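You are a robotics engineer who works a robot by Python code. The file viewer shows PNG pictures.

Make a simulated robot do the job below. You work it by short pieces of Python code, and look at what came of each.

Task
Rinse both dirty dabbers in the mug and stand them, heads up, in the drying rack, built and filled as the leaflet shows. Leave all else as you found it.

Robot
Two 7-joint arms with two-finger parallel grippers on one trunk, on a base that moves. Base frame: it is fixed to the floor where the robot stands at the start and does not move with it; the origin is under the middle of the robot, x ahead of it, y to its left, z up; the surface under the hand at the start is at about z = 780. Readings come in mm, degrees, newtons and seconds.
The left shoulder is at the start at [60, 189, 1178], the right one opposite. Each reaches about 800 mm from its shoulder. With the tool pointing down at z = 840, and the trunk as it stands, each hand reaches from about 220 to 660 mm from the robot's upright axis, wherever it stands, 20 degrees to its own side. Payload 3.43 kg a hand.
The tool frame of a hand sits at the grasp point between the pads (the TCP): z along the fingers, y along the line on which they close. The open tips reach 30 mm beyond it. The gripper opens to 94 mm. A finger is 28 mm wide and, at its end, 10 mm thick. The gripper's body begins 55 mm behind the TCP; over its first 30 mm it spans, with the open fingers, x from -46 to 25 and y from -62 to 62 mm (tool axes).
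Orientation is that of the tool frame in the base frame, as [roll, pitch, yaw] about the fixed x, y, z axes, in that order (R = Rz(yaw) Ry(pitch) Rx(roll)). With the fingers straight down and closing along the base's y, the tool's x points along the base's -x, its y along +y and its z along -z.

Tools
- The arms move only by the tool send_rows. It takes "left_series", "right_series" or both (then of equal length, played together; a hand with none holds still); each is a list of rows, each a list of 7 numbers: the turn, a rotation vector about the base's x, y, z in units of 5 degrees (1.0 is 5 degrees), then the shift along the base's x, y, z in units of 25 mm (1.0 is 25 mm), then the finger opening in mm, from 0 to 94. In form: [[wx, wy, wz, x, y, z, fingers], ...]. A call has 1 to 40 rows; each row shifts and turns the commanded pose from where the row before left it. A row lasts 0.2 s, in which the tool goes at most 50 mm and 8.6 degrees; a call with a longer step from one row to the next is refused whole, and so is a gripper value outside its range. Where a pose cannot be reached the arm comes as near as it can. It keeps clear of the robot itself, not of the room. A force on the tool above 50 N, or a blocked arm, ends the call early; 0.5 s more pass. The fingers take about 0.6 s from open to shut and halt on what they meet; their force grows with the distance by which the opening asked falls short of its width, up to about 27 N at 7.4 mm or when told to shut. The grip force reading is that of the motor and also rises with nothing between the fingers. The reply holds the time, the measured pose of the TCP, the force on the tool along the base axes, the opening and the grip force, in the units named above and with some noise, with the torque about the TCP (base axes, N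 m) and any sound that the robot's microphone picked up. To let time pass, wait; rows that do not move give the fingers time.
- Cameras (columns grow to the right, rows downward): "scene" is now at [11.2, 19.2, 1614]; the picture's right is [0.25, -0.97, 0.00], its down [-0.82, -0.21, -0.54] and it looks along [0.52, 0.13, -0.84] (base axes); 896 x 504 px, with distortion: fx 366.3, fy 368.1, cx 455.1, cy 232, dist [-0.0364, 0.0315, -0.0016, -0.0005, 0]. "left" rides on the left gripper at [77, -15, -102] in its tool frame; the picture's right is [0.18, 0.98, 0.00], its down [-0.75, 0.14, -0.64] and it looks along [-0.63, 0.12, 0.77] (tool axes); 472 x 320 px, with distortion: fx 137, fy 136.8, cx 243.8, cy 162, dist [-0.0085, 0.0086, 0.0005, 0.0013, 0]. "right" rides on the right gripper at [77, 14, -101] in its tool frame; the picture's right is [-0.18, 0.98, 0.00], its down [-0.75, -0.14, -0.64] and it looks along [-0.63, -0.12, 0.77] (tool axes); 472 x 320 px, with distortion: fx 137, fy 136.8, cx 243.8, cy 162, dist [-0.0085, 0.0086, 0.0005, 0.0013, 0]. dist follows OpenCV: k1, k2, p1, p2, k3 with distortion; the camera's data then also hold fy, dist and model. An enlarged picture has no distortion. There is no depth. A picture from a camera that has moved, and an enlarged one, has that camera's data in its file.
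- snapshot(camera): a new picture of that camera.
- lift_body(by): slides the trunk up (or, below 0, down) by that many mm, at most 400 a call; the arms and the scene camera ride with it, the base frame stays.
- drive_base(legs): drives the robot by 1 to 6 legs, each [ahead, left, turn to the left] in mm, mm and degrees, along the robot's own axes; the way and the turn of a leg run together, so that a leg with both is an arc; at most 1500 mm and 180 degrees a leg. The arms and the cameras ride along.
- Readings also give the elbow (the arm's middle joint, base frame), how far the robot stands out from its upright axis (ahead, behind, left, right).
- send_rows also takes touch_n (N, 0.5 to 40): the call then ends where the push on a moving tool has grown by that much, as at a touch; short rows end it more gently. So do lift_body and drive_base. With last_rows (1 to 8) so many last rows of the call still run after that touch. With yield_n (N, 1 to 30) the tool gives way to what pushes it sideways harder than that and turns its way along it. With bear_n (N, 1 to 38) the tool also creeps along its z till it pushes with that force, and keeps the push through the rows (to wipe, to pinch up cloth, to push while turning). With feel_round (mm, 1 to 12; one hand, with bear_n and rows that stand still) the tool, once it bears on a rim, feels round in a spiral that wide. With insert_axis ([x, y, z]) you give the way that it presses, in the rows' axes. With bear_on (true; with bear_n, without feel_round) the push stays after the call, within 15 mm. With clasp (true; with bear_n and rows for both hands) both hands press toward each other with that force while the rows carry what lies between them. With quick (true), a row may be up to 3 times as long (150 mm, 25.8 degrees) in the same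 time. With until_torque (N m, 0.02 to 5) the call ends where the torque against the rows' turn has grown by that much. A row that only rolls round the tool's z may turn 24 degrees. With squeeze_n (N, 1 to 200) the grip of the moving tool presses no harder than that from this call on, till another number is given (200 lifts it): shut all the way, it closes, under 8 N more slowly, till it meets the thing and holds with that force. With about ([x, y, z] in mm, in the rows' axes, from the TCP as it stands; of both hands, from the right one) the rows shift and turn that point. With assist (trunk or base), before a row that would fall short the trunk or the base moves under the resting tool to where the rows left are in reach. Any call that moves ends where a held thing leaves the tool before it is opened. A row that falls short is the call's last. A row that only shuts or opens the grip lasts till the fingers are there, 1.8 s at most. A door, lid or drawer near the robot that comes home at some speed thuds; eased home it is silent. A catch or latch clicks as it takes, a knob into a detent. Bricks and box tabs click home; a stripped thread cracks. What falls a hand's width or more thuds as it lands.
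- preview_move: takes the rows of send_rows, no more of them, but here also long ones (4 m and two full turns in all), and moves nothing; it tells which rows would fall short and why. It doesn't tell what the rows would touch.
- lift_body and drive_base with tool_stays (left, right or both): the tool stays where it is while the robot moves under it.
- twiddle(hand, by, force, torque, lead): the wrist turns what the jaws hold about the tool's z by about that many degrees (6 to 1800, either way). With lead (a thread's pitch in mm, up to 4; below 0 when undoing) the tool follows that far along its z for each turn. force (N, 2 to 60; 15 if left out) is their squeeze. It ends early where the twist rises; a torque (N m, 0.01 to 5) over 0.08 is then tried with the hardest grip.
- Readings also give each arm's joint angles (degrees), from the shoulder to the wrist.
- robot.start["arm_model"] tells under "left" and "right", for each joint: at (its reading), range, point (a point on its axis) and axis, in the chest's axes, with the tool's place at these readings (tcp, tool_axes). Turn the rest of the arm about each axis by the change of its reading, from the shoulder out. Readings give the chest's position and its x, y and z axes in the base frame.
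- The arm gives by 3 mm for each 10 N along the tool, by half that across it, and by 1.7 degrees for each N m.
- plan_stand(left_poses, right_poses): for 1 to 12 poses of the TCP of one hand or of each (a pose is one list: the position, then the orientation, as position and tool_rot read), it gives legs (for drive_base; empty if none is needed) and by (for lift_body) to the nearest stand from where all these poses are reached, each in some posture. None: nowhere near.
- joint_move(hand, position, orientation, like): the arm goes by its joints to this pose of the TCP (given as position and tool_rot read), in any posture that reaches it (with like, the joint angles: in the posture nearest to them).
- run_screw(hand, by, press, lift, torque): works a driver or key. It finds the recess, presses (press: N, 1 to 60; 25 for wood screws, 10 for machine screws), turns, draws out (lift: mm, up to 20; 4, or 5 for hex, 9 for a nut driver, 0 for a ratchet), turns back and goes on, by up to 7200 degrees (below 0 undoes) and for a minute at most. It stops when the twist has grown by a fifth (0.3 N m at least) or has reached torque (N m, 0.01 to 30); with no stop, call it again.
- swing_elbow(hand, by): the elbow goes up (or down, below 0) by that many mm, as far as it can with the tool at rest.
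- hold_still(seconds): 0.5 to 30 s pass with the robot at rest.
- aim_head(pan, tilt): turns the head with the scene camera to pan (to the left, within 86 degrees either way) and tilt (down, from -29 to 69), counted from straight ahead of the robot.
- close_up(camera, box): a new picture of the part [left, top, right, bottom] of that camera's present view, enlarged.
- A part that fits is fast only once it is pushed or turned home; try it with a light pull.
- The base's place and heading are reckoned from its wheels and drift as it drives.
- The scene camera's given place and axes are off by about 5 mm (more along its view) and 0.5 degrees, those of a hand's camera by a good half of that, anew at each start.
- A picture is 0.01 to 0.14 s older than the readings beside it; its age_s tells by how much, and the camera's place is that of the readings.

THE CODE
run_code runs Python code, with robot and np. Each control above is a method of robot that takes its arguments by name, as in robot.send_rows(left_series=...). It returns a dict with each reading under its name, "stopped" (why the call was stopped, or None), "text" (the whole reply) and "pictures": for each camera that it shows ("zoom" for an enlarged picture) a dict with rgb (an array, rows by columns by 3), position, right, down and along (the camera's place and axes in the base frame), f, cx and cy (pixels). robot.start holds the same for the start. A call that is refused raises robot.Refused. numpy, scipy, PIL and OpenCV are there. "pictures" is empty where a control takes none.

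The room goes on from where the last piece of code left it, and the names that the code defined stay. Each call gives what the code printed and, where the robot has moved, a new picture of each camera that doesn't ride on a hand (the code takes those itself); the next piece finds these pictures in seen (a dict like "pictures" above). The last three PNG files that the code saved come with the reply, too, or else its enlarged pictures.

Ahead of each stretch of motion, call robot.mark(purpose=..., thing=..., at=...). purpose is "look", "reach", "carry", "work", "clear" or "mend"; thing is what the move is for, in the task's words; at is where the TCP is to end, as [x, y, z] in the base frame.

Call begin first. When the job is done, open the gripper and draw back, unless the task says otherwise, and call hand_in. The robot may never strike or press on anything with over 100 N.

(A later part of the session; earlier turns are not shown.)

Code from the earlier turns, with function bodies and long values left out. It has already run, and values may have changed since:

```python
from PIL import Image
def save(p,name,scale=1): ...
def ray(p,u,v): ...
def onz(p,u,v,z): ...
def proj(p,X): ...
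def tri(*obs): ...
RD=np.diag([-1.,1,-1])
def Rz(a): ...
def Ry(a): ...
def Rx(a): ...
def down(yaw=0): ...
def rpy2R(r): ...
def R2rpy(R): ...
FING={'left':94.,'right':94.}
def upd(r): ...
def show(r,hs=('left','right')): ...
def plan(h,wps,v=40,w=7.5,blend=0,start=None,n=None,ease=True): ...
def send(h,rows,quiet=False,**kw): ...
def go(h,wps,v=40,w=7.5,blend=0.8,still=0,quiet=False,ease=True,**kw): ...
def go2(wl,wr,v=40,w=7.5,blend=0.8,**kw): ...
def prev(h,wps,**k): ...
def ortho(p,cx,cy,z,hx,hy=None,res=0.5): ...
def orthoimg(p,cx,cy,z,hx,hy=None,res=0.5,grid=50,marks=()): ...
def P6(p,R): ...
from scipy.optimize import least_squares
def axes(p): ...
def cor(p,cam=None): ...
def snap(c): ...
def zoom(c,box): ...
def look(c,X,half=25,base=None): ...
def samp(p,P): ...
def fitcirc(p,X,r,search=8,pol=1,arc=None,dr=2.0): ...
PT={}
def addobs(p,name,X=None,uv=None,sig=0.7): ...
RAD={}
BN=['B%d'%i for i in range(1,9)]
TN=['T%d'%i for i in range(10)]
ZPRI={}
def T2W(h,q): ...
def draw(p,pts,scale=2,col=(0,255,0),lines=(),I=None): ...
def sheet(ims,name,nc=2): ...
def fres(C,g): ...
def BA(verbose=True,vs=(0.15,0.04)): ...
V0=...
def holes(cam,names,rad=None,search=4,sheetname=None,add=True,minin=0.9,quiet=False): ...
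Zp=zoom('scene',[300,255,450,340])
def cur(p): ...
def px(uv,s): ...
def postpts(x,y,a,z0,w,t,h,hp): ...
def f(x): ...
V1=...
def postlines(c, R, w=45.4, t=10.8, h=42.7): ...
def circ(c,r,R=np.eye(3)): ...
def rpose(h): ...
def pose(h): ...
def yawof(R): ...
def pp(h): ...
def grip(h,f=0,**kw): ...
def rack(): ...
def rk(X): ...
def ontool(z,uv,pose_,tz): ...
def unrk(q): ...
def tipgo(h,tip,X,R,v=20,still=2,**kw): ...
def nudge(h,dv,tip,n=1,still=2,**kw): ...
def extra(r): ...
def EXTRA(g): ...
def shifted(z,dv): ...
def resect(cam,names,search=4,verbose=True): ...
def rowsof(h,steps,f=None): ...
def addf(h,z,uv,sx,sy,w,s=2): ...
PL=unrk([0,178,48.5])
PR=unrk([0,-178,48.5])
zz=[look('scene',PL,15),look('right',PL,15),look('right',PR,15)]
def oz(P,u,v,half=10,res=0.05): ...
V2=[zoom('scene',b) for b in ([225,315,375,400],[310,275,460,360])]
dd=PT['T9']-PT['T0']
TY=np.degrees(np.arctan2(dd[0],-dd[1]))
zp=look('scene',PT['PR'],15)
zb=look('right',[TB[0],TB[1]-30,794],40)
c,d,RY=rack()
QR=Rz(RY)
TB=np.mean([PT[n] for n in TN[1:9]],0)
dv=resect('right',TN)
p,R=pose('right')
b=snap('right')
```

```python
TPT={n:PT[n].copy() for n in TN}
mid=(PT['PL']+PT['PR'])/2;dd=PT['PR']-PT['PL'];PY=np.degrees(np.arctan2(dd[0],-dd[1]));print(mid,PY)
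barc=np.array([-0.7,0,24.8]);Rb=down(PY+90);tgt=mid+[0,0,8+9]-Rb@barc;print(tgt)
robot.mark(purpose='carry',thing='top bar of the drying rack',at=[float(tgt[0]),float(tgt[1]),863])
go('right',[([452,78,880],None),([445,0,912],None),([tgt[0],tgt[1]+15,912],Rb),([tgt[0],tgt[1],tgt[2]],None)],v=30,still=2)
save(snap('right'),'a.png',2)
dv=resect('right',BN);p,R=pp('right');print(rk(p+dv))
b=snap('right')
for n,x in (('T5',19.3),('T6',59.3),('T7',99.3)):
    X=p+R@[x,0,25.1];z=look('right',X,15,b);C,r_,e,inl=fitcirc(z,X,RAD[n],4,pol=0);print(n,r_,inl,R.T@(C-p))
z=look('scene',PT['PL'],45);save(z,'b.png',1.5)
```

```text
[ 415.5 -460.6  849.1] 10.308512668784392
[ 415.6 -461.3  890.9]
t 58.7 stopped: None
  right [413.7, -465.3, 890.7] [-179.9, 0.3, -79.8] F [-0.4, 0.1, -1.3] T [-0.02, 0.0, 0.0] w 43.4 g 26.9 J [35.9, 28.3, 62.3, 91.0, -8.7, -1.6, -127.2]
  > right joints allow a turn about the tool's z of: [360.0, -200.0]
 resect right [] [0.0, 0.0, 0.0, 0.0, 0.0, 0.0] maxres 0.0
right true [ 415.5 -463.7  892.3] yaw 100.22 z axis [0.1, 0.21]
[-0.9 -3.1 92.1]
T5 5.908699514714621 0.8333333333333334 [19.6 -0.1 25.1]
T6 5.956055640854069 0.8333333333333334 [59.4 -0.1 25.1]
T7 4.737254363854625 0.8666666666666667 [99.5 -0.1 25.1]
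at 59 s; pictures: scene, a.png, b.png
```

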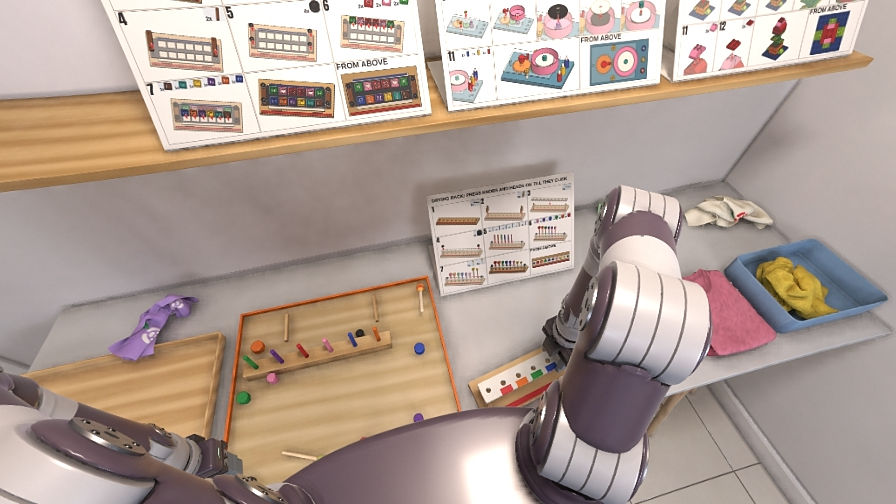

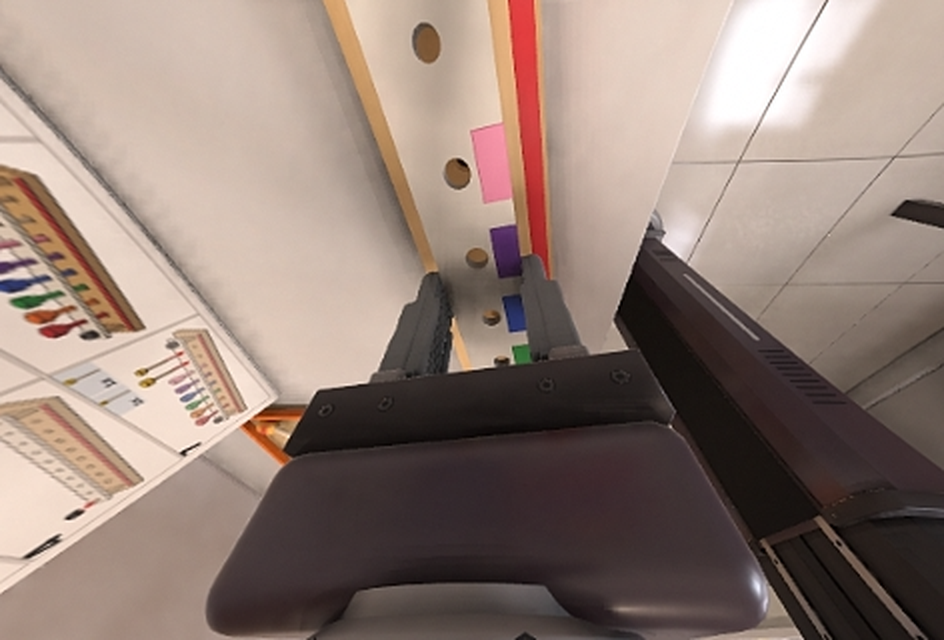

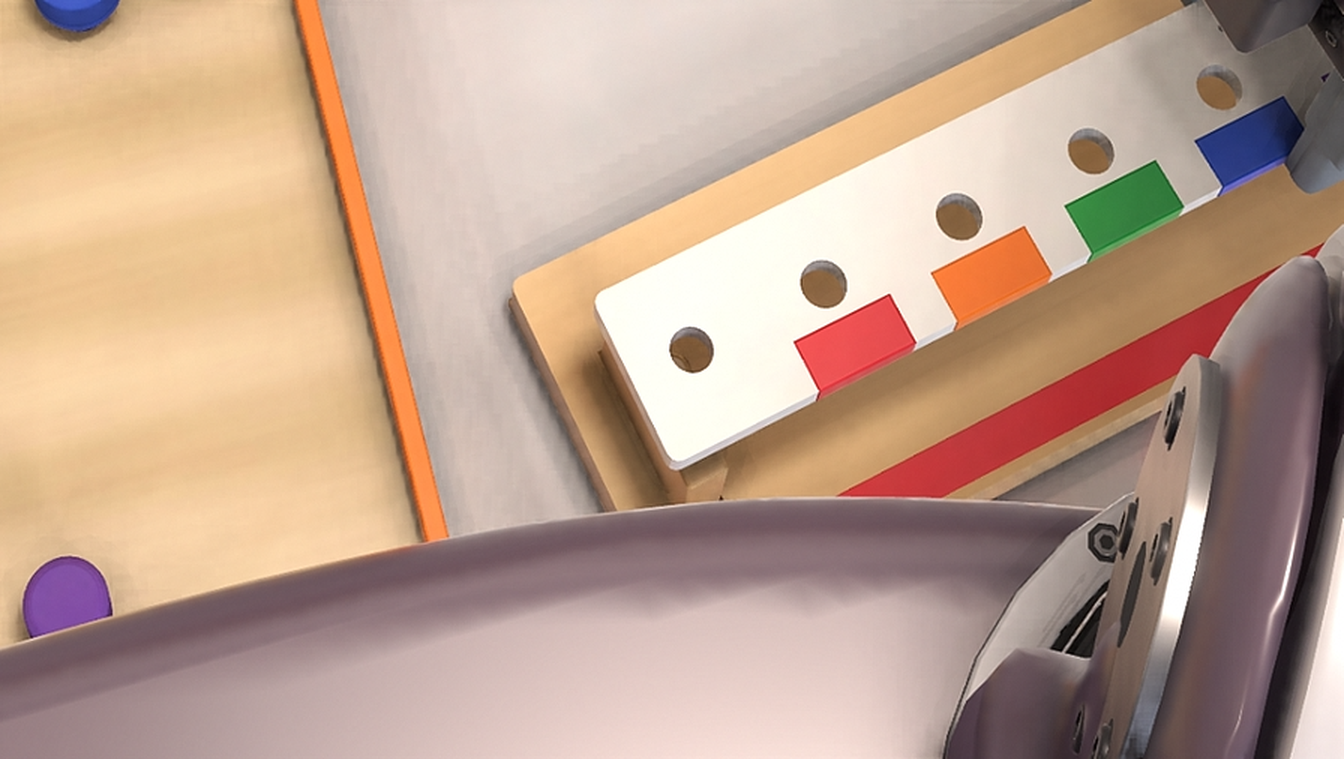

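```python
TOFF=dict(zip(TN,[178,140,100,60,20,-20,-60,-100,-140,-178]))
def barfit():
    p,R=pose('right');p2=(p+rpose('right')[0])/2;b=snap('scene');ob=[]
    for n in TN[:5]:
        X=p2+R@[-0.6-TOFF[n],0,24.8];z=look('scene',X,15,b);C,r_,e,inl=fitcirc(z,X,RAD[n],4)
        if inl>.85: ob.append((n,(C-z['position'])/np.linalg.norm(C-z['position'])))
    X0=p2+R@[-0.6,0,24.8];y0=yawof(R)-90;t0=np.degrees(np.arcsin(-R[2,0]))
    def P(x,n): return x[:3]+TOFF[n]*np.array([-np.sin(np.radians(x[3])),np.cos(np.radians(x[3])),np.radians(x[4])])
    def f(x):
        r=[]
        for n,u in ob: v=P(x,n)-b['position'];r+=list((v-u*(v@u))/0.06)
        return np.array(r+list((x[:3]-X0)/0.7)+[(x[3]-y0)/.1,(x[4]-t0)/.1])
    s=least_squares(f,np.r_[X0,y0,t0]);x=s.x
    print([o[0] for o in ob],'bar',np.round(x,2).tolist(),'prior',X0,round(y0,2),round(t0,2),'res %.1f'%abs(s.fun).max())
    a,b_=(P(x,'T0')-PT['PL'])@QR,(P(x,'T9')-PT['PR'])@QR;print('T0-PL',np.round(a,2).tolist(),'T9-PR',np.round(b_,2).tolist());return a,b_
ea,eb=barfit()
```

```text
['T0', 'T1', 'T2', 'T3', 'T4'] bar [414.4, -463.73, 865.19, 10.2, 0.28] prior [ 414.5 -463.8  866.7] 10.22 0.19 res 2.1
T0-PL [-1.34, -3.38, 17.01] T9-PR [-1.99, -2.4, 15.27]
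at 59 s; pictures: 583_zoom.png, 584_zoom.png, 585_zoom.png
```

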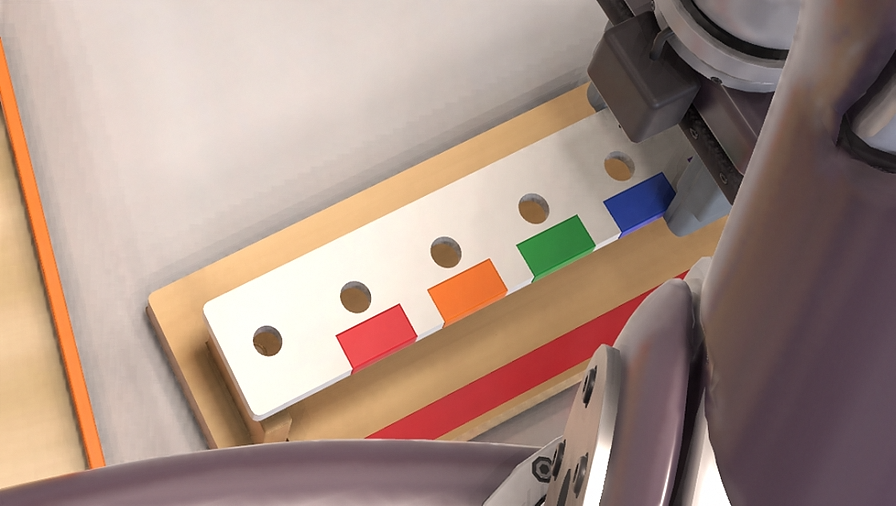

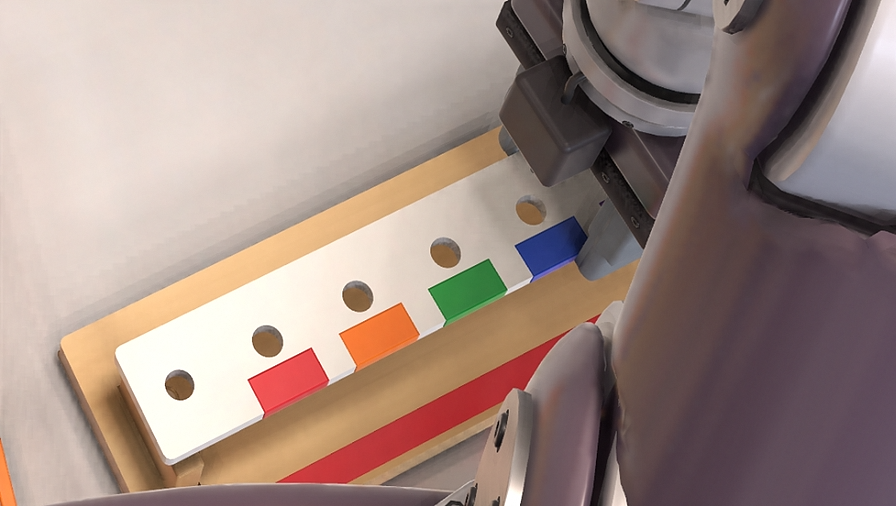

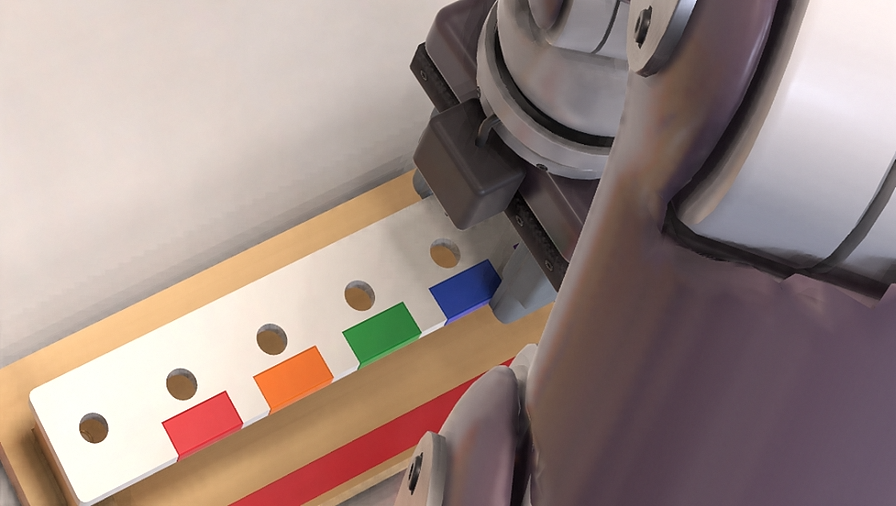

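```python
d_=QR@[1.65,2.9,-5.5]
send('right',[[0,0,0.1/5]+list(map(float,d_/25))+[0],[0]*7,[0]*7])
ea,eb=barfit();save(look('scene',PT['PL'],20),'a.png')
```

```text
t 59.4 stopped: None
  right [416.2, -459.7, 886.5] [-179.9, 0.3, -79.8] F [0.8, -0.2, -1.3] T [0.03, 0.01, -0.01] w 43.4 g 26.6 J [35.0, 29.1, 62.8, 89.9, -8.1, -1.9, -126.9]
  > right joints allow a turn about the tool's z of: [360.0, -200.0]
['T0', 'T1', 'T2', 'T3', 'T4'] bar [416.49, -460.26, 860.74, 10.22, 0.31] prior [ 416.4 -459.7  861.5] 10.24 0.25 res 1.1
T0-PL [1.29, -0.34, 12.63] T9-PR [0.74, 0.64, 10.73]
at 59 s; pictures: scene, a.png
```

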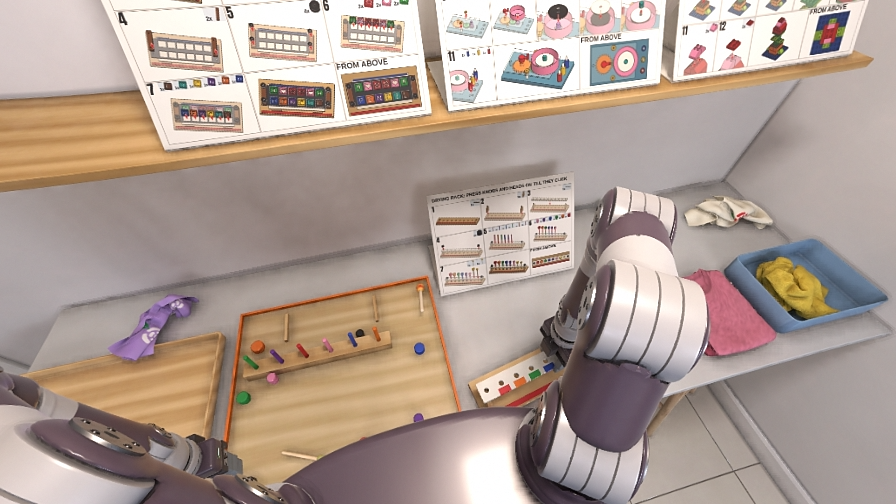

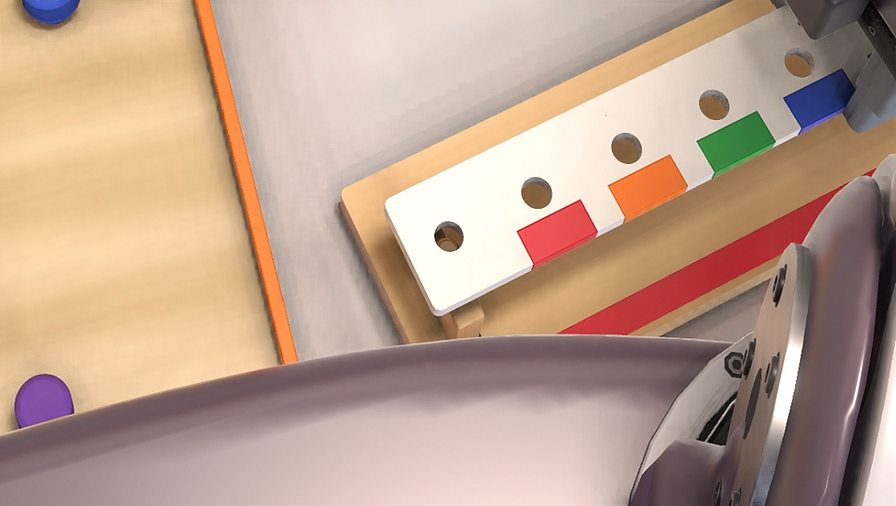

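```python
r=send('right',rowsof('right',[(QR@[-0.9,-0.15,-1],1),([0,0,0],1),([0,0,-8],4),([0,0,-16],5)]),touch_n=4)
ea,eb=barfit();save(look('scene',PT['PL'],20),'a.png')
```

```text
t 62.3 stopped: stopped in row 11 (right hand): the force on the tool changed by as much as was asked; the commanded pose now lies on the row's line, as far along as the tool got
  right [416.4, -460.6, 863.4] [-179.9, 0.2, -79.8] F [0.4, 0.4, -1.9] T [-0.02, 0.02, 0.01] w 43.4 g 26.9 J [35.1, 30.5, 68.3, 82.6, -7.2, -1.4, -127.9]
  > right joints allow a turn about the tool's z of: [360.0, -200.0]
  > stopped in row 11 (right hand): the force on the tool changed by as much as was asked; the commanded pose now lies on the row's line, as far along as the tool got
['T1', 'T2', 'T3', 'T4'] bar [416.24, -460.38, 838.86, 10.3, 0.15] prior [ 416.  -460.   838.7] 10.24 0.16 res 0.6
T0-PL [0.77, -0.41, -9.74] T9-PR [0.73, 0.57, -10.65]
at 62 s; pictures: scene, a.png
```

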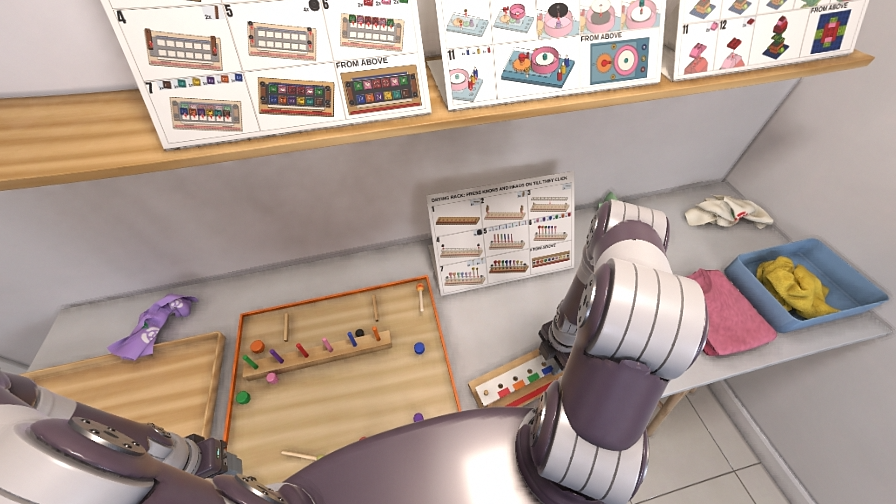

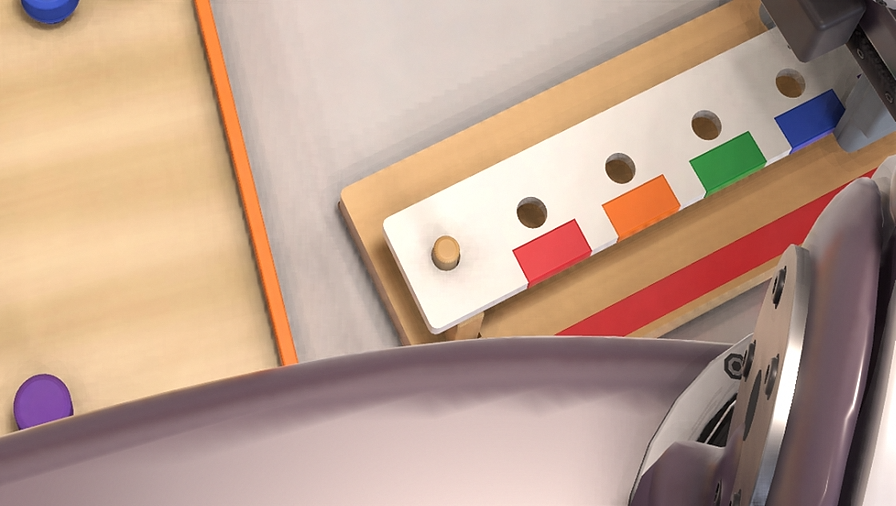

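```python
a0=cur(V0[0]);b0=cur(V0[1]);a1=cur(Zp);b2=cur(V2[0]);a2=cur(V2[1]);c0=cur(V0[2]);d0=cur(V0[3])
q=lambda u:px(u,1.5)
tops0=dict(green=(220,364),purple=(448,318),red=(670,273),pink=(887,231),blue=(1100,186),orange=(1308,145))
tops2=dict(green=(b2,127,258),purple=(b2,287,221),red=(b2,442,186),pink=(b2,596,151),blue=(a2,241,354),orange=(a2,388,321))
bots0=dict(green=(296,485),purple=(511,440),red=(722,397),pink=(927,353),blue=(1129,312),orange=(1326,270))
STK={}
for k in tops0:
    X,e=tri((b0,*q(tops0[k])),tops2[k]);STK[k]=X;print(k,X,e,onz(b0,*q(bots0[k]),816))
print('knob2',tri((a1,*q((472,556))),(a0,*q((395,454))),(a2,299,345)))
for n,u1,u0 in(('BR',(752,538),(651,431)),('FR',(772,654),(673,523)),('FRb',(785,697),(679,577))): print(n,tri((a1,*q(u1)),(a0,*q(u0))))
print('orange head',tri((b0,*q((288,330))),(b2,198,189)),'pink head',tri((b0,*q((427,562))),(b2,282,372)),'blue',tri((a0,*q((917,556))),(a2,653,431)))
zk=look('left',[352,246,800],25);save(zk,'a.png',2);save(snap('left'),'b.png',2)
orthoimg(cur(V1[0]),625,-20,806,45,60,0.12,10).save('c.png')
```

```text
green [589.8 238.7 879. ] [0.2, 0.2] [589.9 238.7 816. ]
purple [589.6 178.5 879. ] [0.1, 0.1] [589.7 178.5 816. ]
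red [588.  118.2 880.8] [0.0, 0.0] [589.  118.3 816. ]
pink [589.   58.5 878.1] [0.2, 0.2] [589.1  58.4 816. ]
blue [587.4  -1.8 880.8] [0.1, 0.1] [588.4  -1.7 816. ]
orange [586.7 -61.7 880.9] [0.1, 0.1] [588.4 -61.7 816. ]
knob2 (array([624.1, -14.3, 805.3]), [0.3, 0.0, 0.2])
BR (array([602.4, -91.1, 819.3]), [0.0, 0.0])
FR (array([569.2, -91.2, 816.4]), [0.6, 0.6])
FRb (array([570.9, -91.1, 785.3]), [0.0, 0.0])
orange head (array([648.7, 242.7, 812.3]), [0.1, 0.1]) pink head (array([560. , 204.8, 807.2]), [0.3, 0.3]) blue (array([ 542.6, -159.4,  811.4]), [0.3, 0.3])
at 62 s; pictures: a.png, b.png, c.png
```

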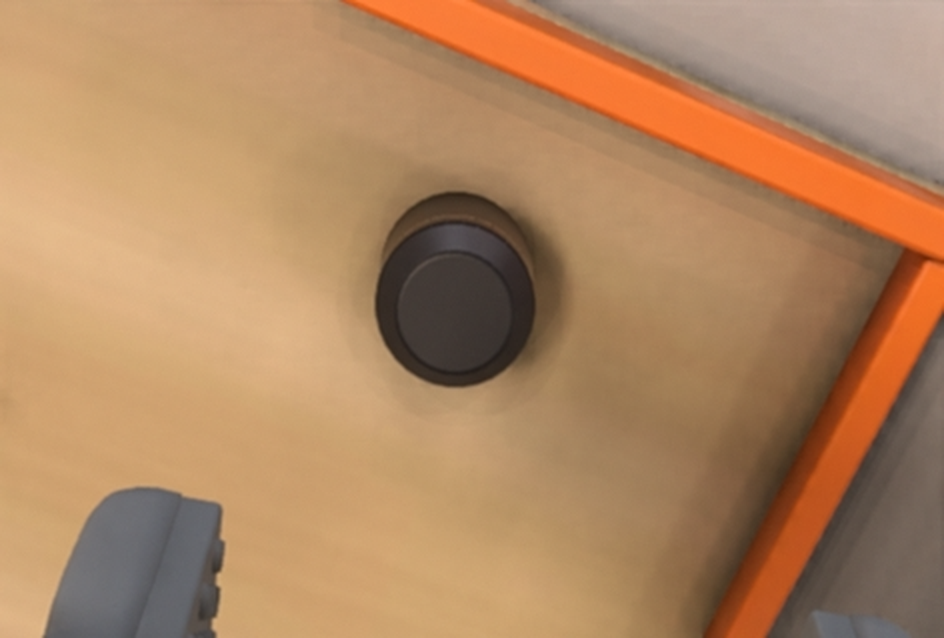

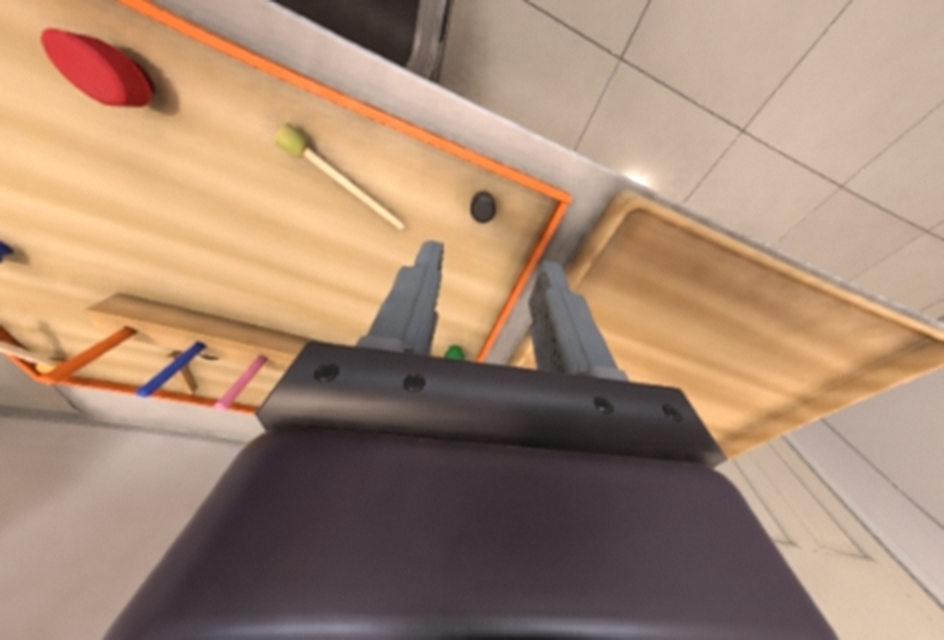

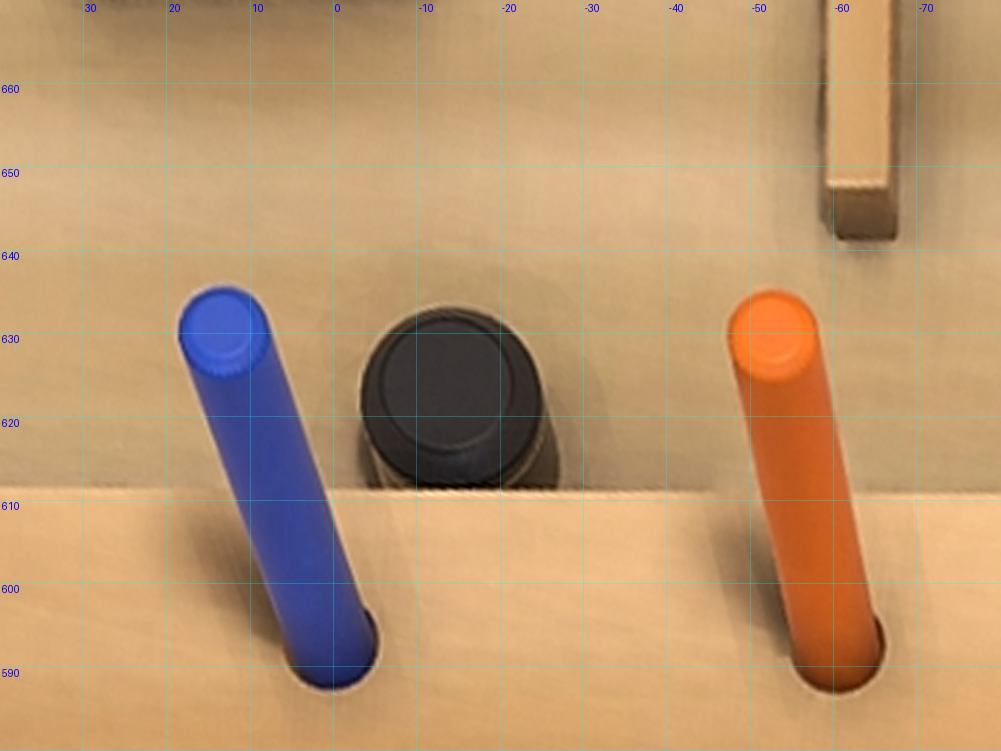

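```python
K1=onz(zk,*px((454,311),2),805.3);K2=np.array([624,-14.2,805.3]);print(K1)
robot.mark(purpose='clear',thing='top bar of the drying rack',at=[416,-460,900])
grip('right',60,quiet=True)
wr=[([416,-460,905],None,60),([520,-280,950],down(55),50),([622,-40,945],down(0),42),([624,-14.2,925],None,40),([624,-14.2,865],None,40)]
wl=[([K1[0],K1[1],865],down(RY),40)]
prev('right',wr+[([624,-14.2,820],None)])
```

```text
[348.9 241.6 805.3]
every row is in reach
at 63 s; pictures: scene
```

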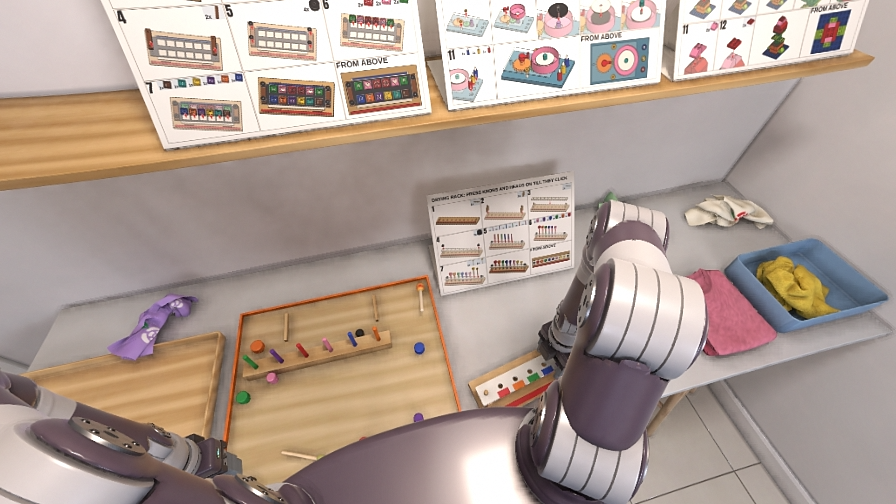

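```python
robot.mark(purpose='reach',thing='knobs of the drying rack',at=[624,-14,821])
go2(wl,wr)
UN=['U%d'%i for i in range(10)]
for i,n in enumerate(UN): PT[n]=unrk([0.3,TOFF['T%d'%i],37.9]);RAD[n]=RAD['T%d'%i]
holes('scene',UN[1:9],add=False)
zk2=look('right',K2,30);zk1=look('left',K1,25)
sheet([draw(zk2,[],2,lines=[circ(K2,8),circ(K2-[0,0,3],11)]),draw(zk1,[],2,lines=[circ(K1,8),circ(K1-[0,0,3],11)])],'a.png');save(snap('right'),'b.png',2)
save(look('scene',[610,-14,880],70),'c.png')
```

```text
t 68.1 stopped: None
  left [350.2, 237.5, 864.1] [180.0, -0.2, -169.9] F [0.4, -0.9, -0.3] T [-0.02, 0.01, -0.02] w 40.1 g 0.1 J [48.9, 35.7, 61.1, 94.7, 0.4, -11.6, -39.3]
  right [624.2, -11.7, 863.5] [179.8, 0.0, -179.9] F [0.3, 0.1, -0.2] T [-0.02, -0.01, 0.05] w 39.7 g 0.0 J [-35.2, 92.9, -15.1, 63.7, 0.3, 38.4, 35.0]
  > left joints allow a turn about the tool's z of: [130.0, -210.0]
  > right joints allow a turn about the tool's z of: [130.0, -200.0]
  scene U5 [ 419.6 -480.1  838.1] d [-0.1 -0.   0. ] r 5.89
  scene U6 [ 426.7 -519.5  838.1] d [-0.1 -0.1  0. ] r 5.89
  scene U7 [ 433.7 -558.9  838.1] d [-0.2 -0.1  0. ] r 4.70
  scene U8 [ 440.7 -598.4  838.1] d [-0.3 -0.2  0. ] r 4.00
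at 68 s; pictures: scene, a.png, b.png, c.png
```

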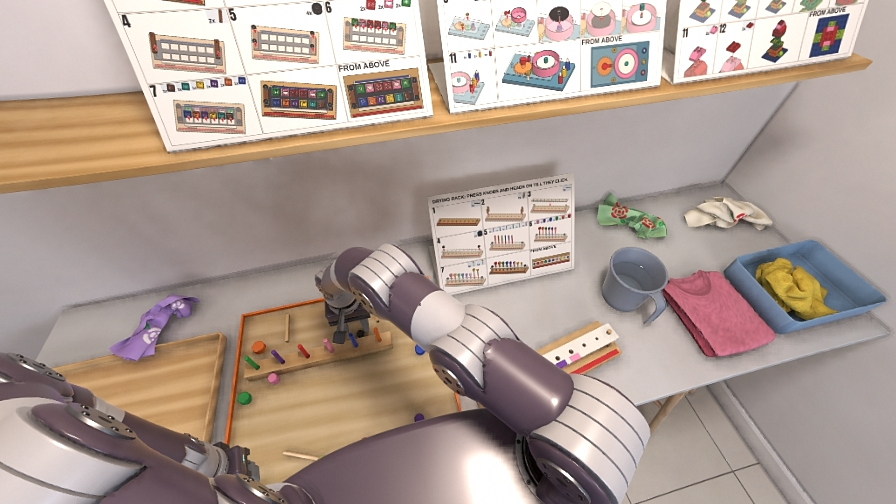

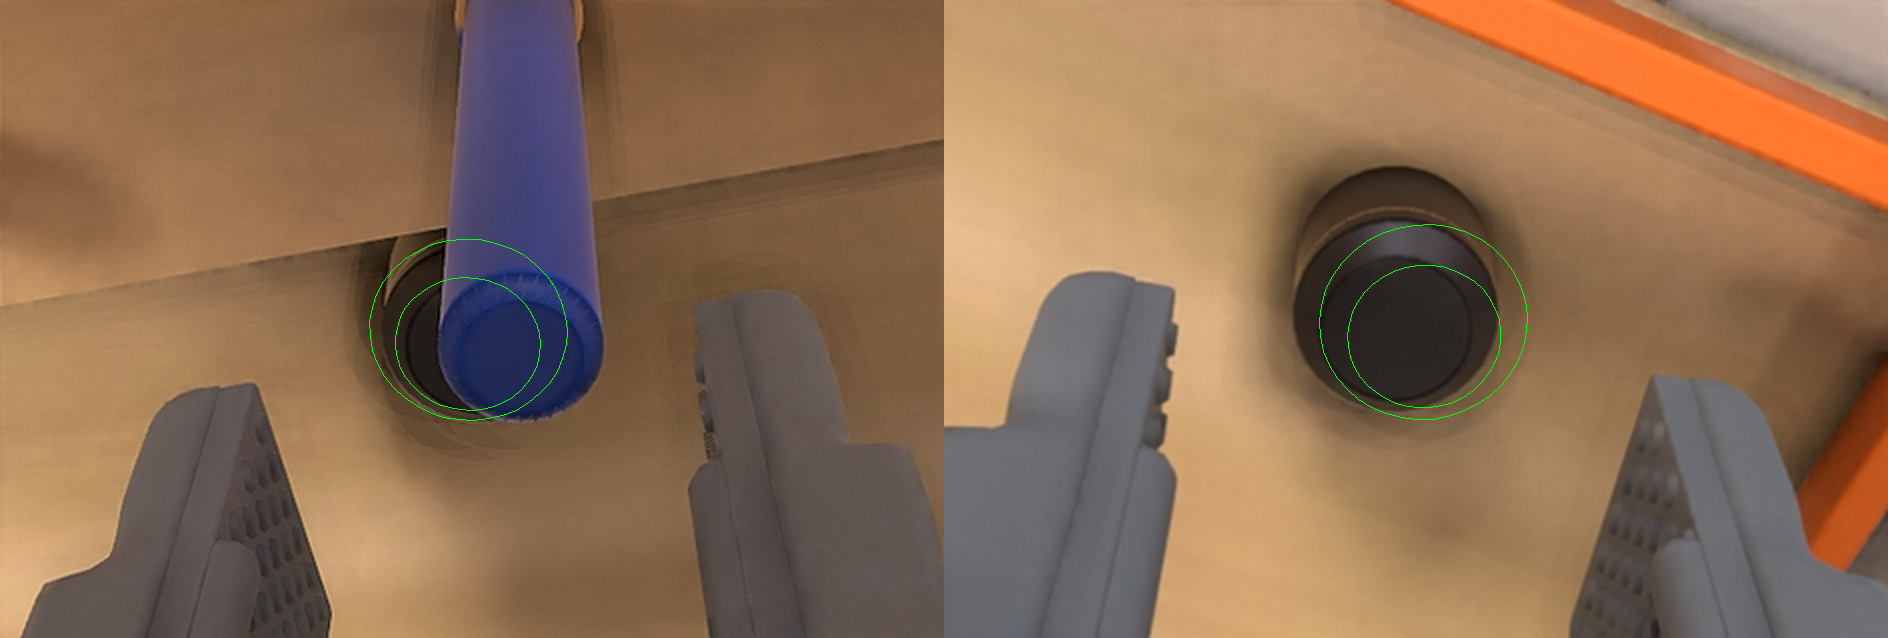

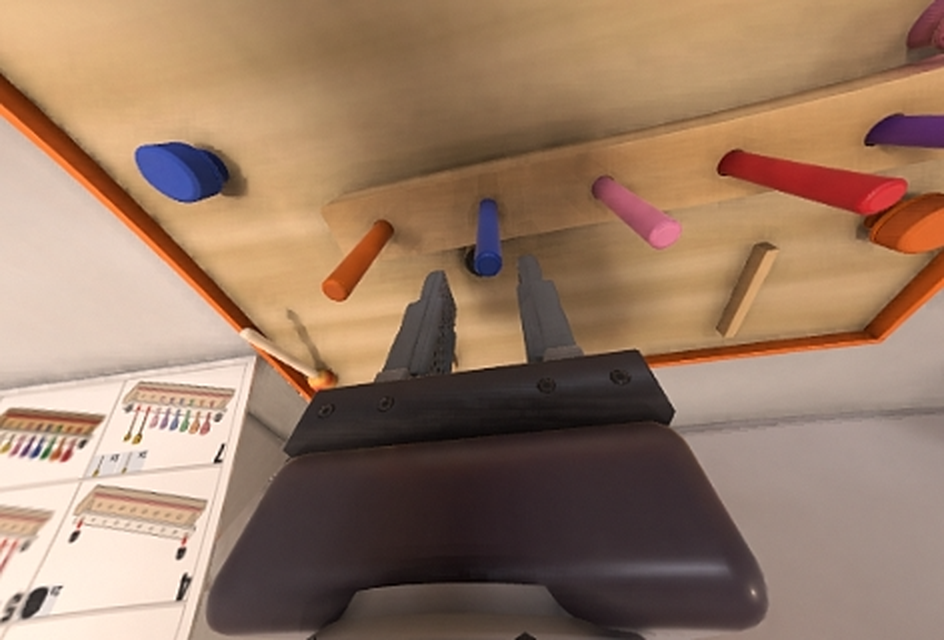

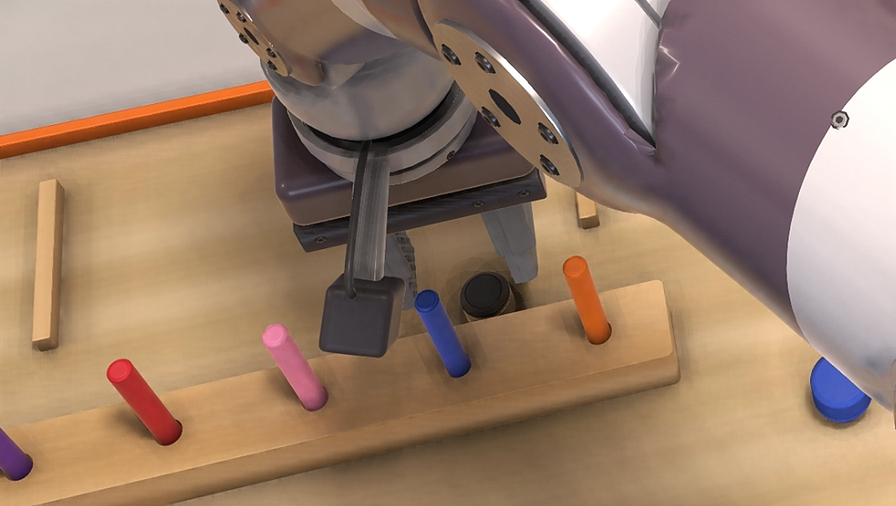

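```python
K1=onz(zk1,*px((453,328),2),805.3);K2=onz(zk2,*px((479,345),2),805.3);print(K1,K2)
pl,Rl=pose('left');pr,Rr=pose('right')
dl=np.array([K1[0],K1[1],821.5])-pl;dr=np.array([K2[0]+0.5,K2[1],821.5])-pr;print(dl,dr)
def dsteps(dv): return [([dv[0],dv[1],-12],1),([0,0,dv[2]+12],3),([0,0,0],1)]
r=upd(robot.send_rows(left_series=rowsof('left',dsteps(dl),34),right_series=rowsof('right',dsteps(dr),34),touch_n=5));show(r)
if not r['stopped']:
    r=upd(robot.send_rows(left_series=[[0]*7],right_series=[[0]*7]));show(r);FING['left']=FING['right']=0
    pp('left');pp('right')
    zk2=look('right',K2,22);zk1=look('left',K1,22);sheet([draw(zk2,[],2),draw(zk1,[],2)],'a.png')
```

```text
[348.8 238.5 805.3] [624.1 -13.  805.3]
[ -0.7   1.1 -42.9] [  0.5  -2.5 -41.3]
t 70.2 stopped: None
  left [347.2, 238.9, 820.4] [180.0, -0.3, -169.9] F [-0.8, 0.6, 0.0] T [0.0, -0.01, -0.02] w 34.0 g 0.0 J [49.5, 45.7, 61.5, 86.2, 0.3, -13.5, -39.9]
  right [624.8, -16.9, 822.1] [179.8, -0.1, -179.9] F [-0.2, 0.1, 0.4] T [0.01, 0.02, 0.0] w 33.6 g 0.0 J [-34.6, 99.9, -14.4, 55.5, 0.3, 38.9, 34.5]
  > left joints allow a turn about the tool's z of: [130.0, -210.0]
  > right joints allow a turn about the tool's z of: [130.0, -200.0]
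t 70.8 stopped: None
  left [347.7, 238.8, 820.5] [-179.9, -0.3, -169.9] F [0.3, 0.6, 0.1] T [0.0, -0.01, 0.0] w 20.6 g 26.9 J [49.4, 45.7, 61.5, 86.2, 0.4, -13.3, -39.8]
  right [624.5, -16.6, 822.1] [179.9, -0.1, -179.9] F [0.7, 0.0, -0.4] T [-0.01, -0.01, 0.01] w 21.0 g 27.1 J [-34.6, 100.0, -14.4, 55.3, 0.2, 39.1, 34.5]
  > left joints allow a turn about the tool's z of: [130.0, -210.0]
  > right joints allow a turn about the tool's z of: [130.0, -200.0]
left true [346.9 238.5 819.7] yaw 10.17 z axis [-0.15, -0.08]
right true [625.9 -16.  823.2] yaw 0.13 z axis [-0.07, -0.0]
at 71 s; pictures: scene, a.png
```

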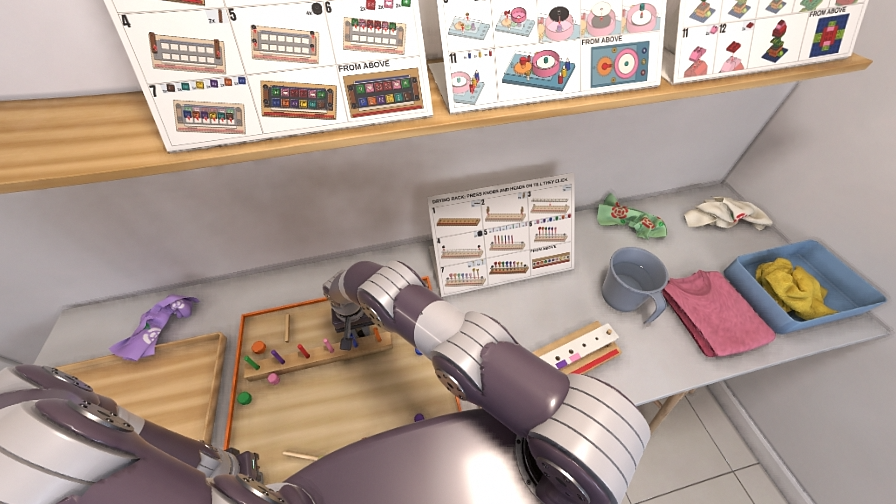

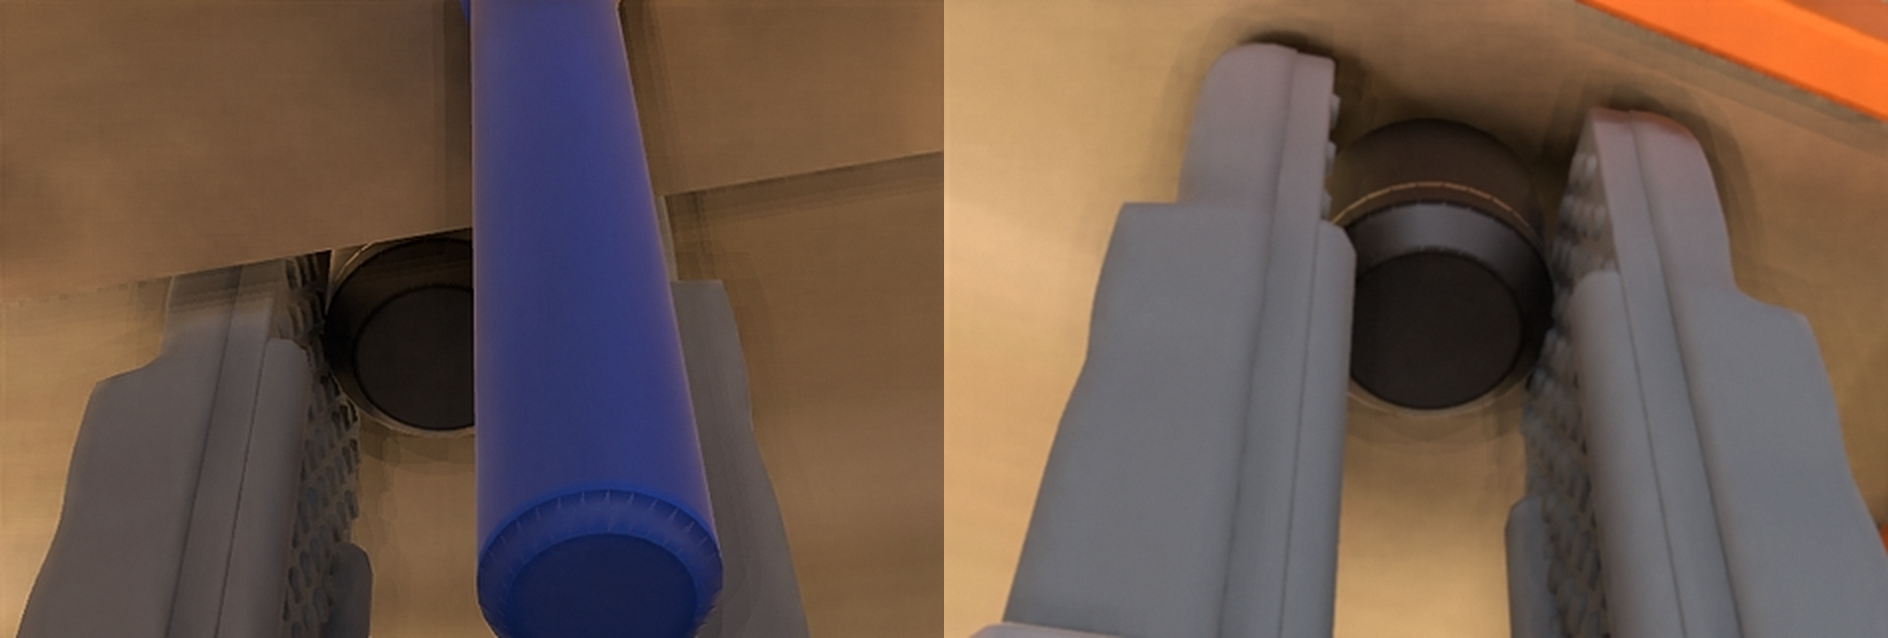

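```python
zp=look('scene',PT['PR'],15);orthoimg(zp,*PT['PR'],10,10,0.05,2,[(PT['U9'][0],PT['U9'][1],4)]).save('b.png')
for n in UN: PT[n]=PT[n]+[-0.15,-0.1,0]
robot.mark(purpose='carry',thing='knobs of the drying rack',at=[447,-636,874])
PLx,PRx=PT['U0'],PT['U9']
wr=[([625.5,-16,900],None),([625.5,-16,945],None),([560,-200,945],down(RY)),([PRx[0]+5,PRx[1]+25,925],None),([PRx[0],PRx[1],905],None)]
wl=[([350,236,880],None),([405,130,925],None),([410,-200,925],None),([PLx[0]+3,PLx[1]+15,920],down(RY)),([PLx[0],PLx[1],905],None)]
n=max(len(plan('left',wl)),len(plan('right',wr)));print(robot.preview_move(left_series=plan('left',wl,n=n),right_series=plan('right',wr,n=n))['text'])
go2(wl,wr)
zl=look('left',PLx+[0,0,20],25);zr=look('right',PRx+[0,0,20],25);sheet([draw(zr,[],2),draw(zl,[],2)],'a.png')
```

```text
every row is in reach
t 76.2 stopped: None
  left [384.7, -287.2, 907.9] [-180.0, 0.3, -169.7] F [0.1, -0.4, -0.2] T [-0.02, -0.01, -0.02] w 20.6 g 27.3 J [-62.5, 51.1, 28.1, 84.5, -0.7, 16.2, 73.3]
  right [445.0, -637.8, 905.7] [179.8, -0.1, -169.6] F [0.2, -0.5, 0.5] T [0.01, 0.02, -0.01] w 21.0 g 27.1 J [53.2, 64.2, 3.4, 97.9, 0.2, 14.5, -63.5]
  > left joints allow a turn about the tool's z of: [240.0, -100.0]
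  > right joints allow a turn about the tool's z of: [230.0, -110.0]
at 76 s; pictures: scene, b.png, a.png
```

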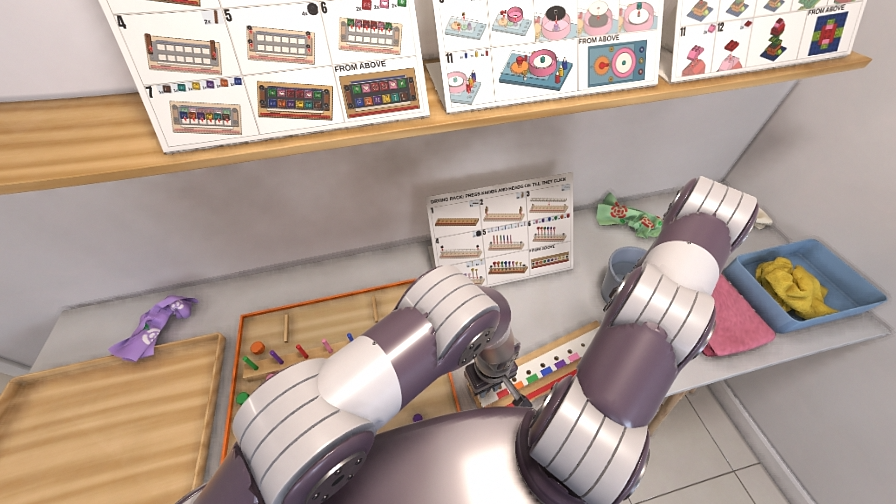

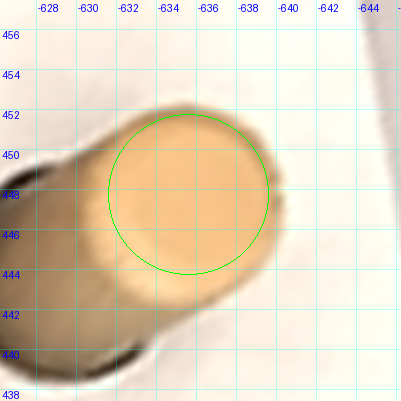

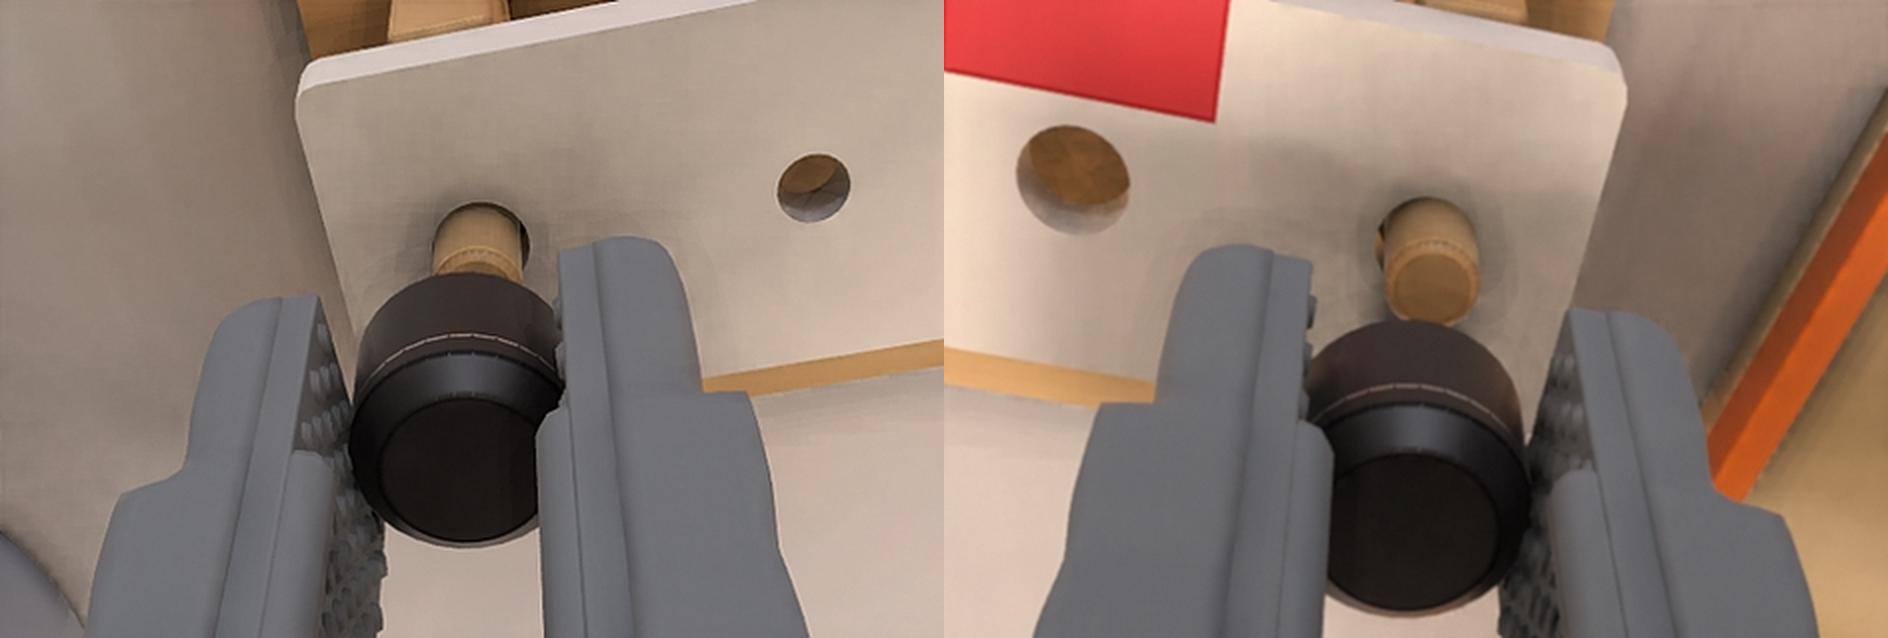

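```python
def toolpic(z,pose_):
    """picture expressed in the hand's frame, turned so that z is up and the camera lies toward -x (as with yaw 0)"""
    p,R=pose_;M=RD@R.T;q=dict(z);q['position']=M@(z['position']-p)
    for k in('right','down','along'): q[k]=M@z[k]
    return q
HP={}
for h,z,tz,U in(('right',zr,36,'U9'),('left',zl,34,'U0')):
    ps=pose(h);t=toolpic(z,ps)
    a=fitcirc(t,[0,0,-tz],11,3,1,arc=(130,230),dr=1.5);b=fitcirc(t,[a[0][0],a[0][1],-tz+16],11,0,1,arc=(-35,35),dr=1.5);e=fitcirc(t,[a[0][0],a[0][1],-tz+19],8,0,0,dr=0.8)
    print(h,'near',np.round(a[0],2).tolist(),np.round(a[1:],2).tolist(),'far',np.round(b[0],2).tolist(),np.round(b[1:],2).tolist(),'top',np.round(e[0],2).tolist(),np.round(e[1:],2).tolist())
    dv=resect(h,UN[1:9]);HP[h]=(ps[0]+dv,ps[1],shifted(z,dv));print(rk(ps[0]+dv),np.degrees(ps[1][:2,2]))
    draw(t,[],2,lines=[circ(a[0],a[1]),circ(b[0],b[1]),circ(e[0],e[1])]).save(h+'.png')
sheet([Image.open('right.png'),Image.open('left.png')],'a.png')
print('left peg',rk(onz(HP['left'][2],*px((1432-944,286),2),849.2)),rk(PT['U0']))
C=fitcirc(HP['right'][2],PT['U9']+[0,0,9.9],5,0,0,arc=(130,230),dr=0.7);print('right peg',rk(C[0]),C[1:],rk(PT['U9']))
```

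```text
right near [0.28, -0.05, -36.0] [10.95, 0.0, 0.96] far [-0.24, 0.07, -20.0] [10.57, 0.01, 0.74] top [0.01, 0.69, -17.0] [8.17, 0.38, 0.48]
 resect right ['U3', 'U4', 'U5', 'U6', 'U7', 'U8'] [0.54, -1.02, 0.15, -0.02, -0.01, 0.05] maxres 1.1
[  -2.4 -179.3  105.1] [-0.   0.2]
left near [2.35, -0.03, -34.0] [10.68, 0.01, 0.98] far [2.34, -0.09, -18.0] [10.44, 0.0, 0.94] top [2.13, 0.32, -15.0] [8.36, 0.23, 0.68]
 resect left ['U1', 'U2', 'U3', 'U4', 'U5', 'U6'] [0.67, -0.21, 0.74, -0.03, -0.01, 0.1] maxres 2.0
[  0.1 175.8 106.4] [0.2 0.2]
left peg [ -0.5 178.2  49. ] [  0.1 177.9  37.9]
right peg [   0.1 -178.6   47.8] (np.float64(4.922313891250015), 0.009539823208076559, 0.86) [   0.1 -178.1   37.9]
at 76 s; pictures: right.png, left.png, a.png
```

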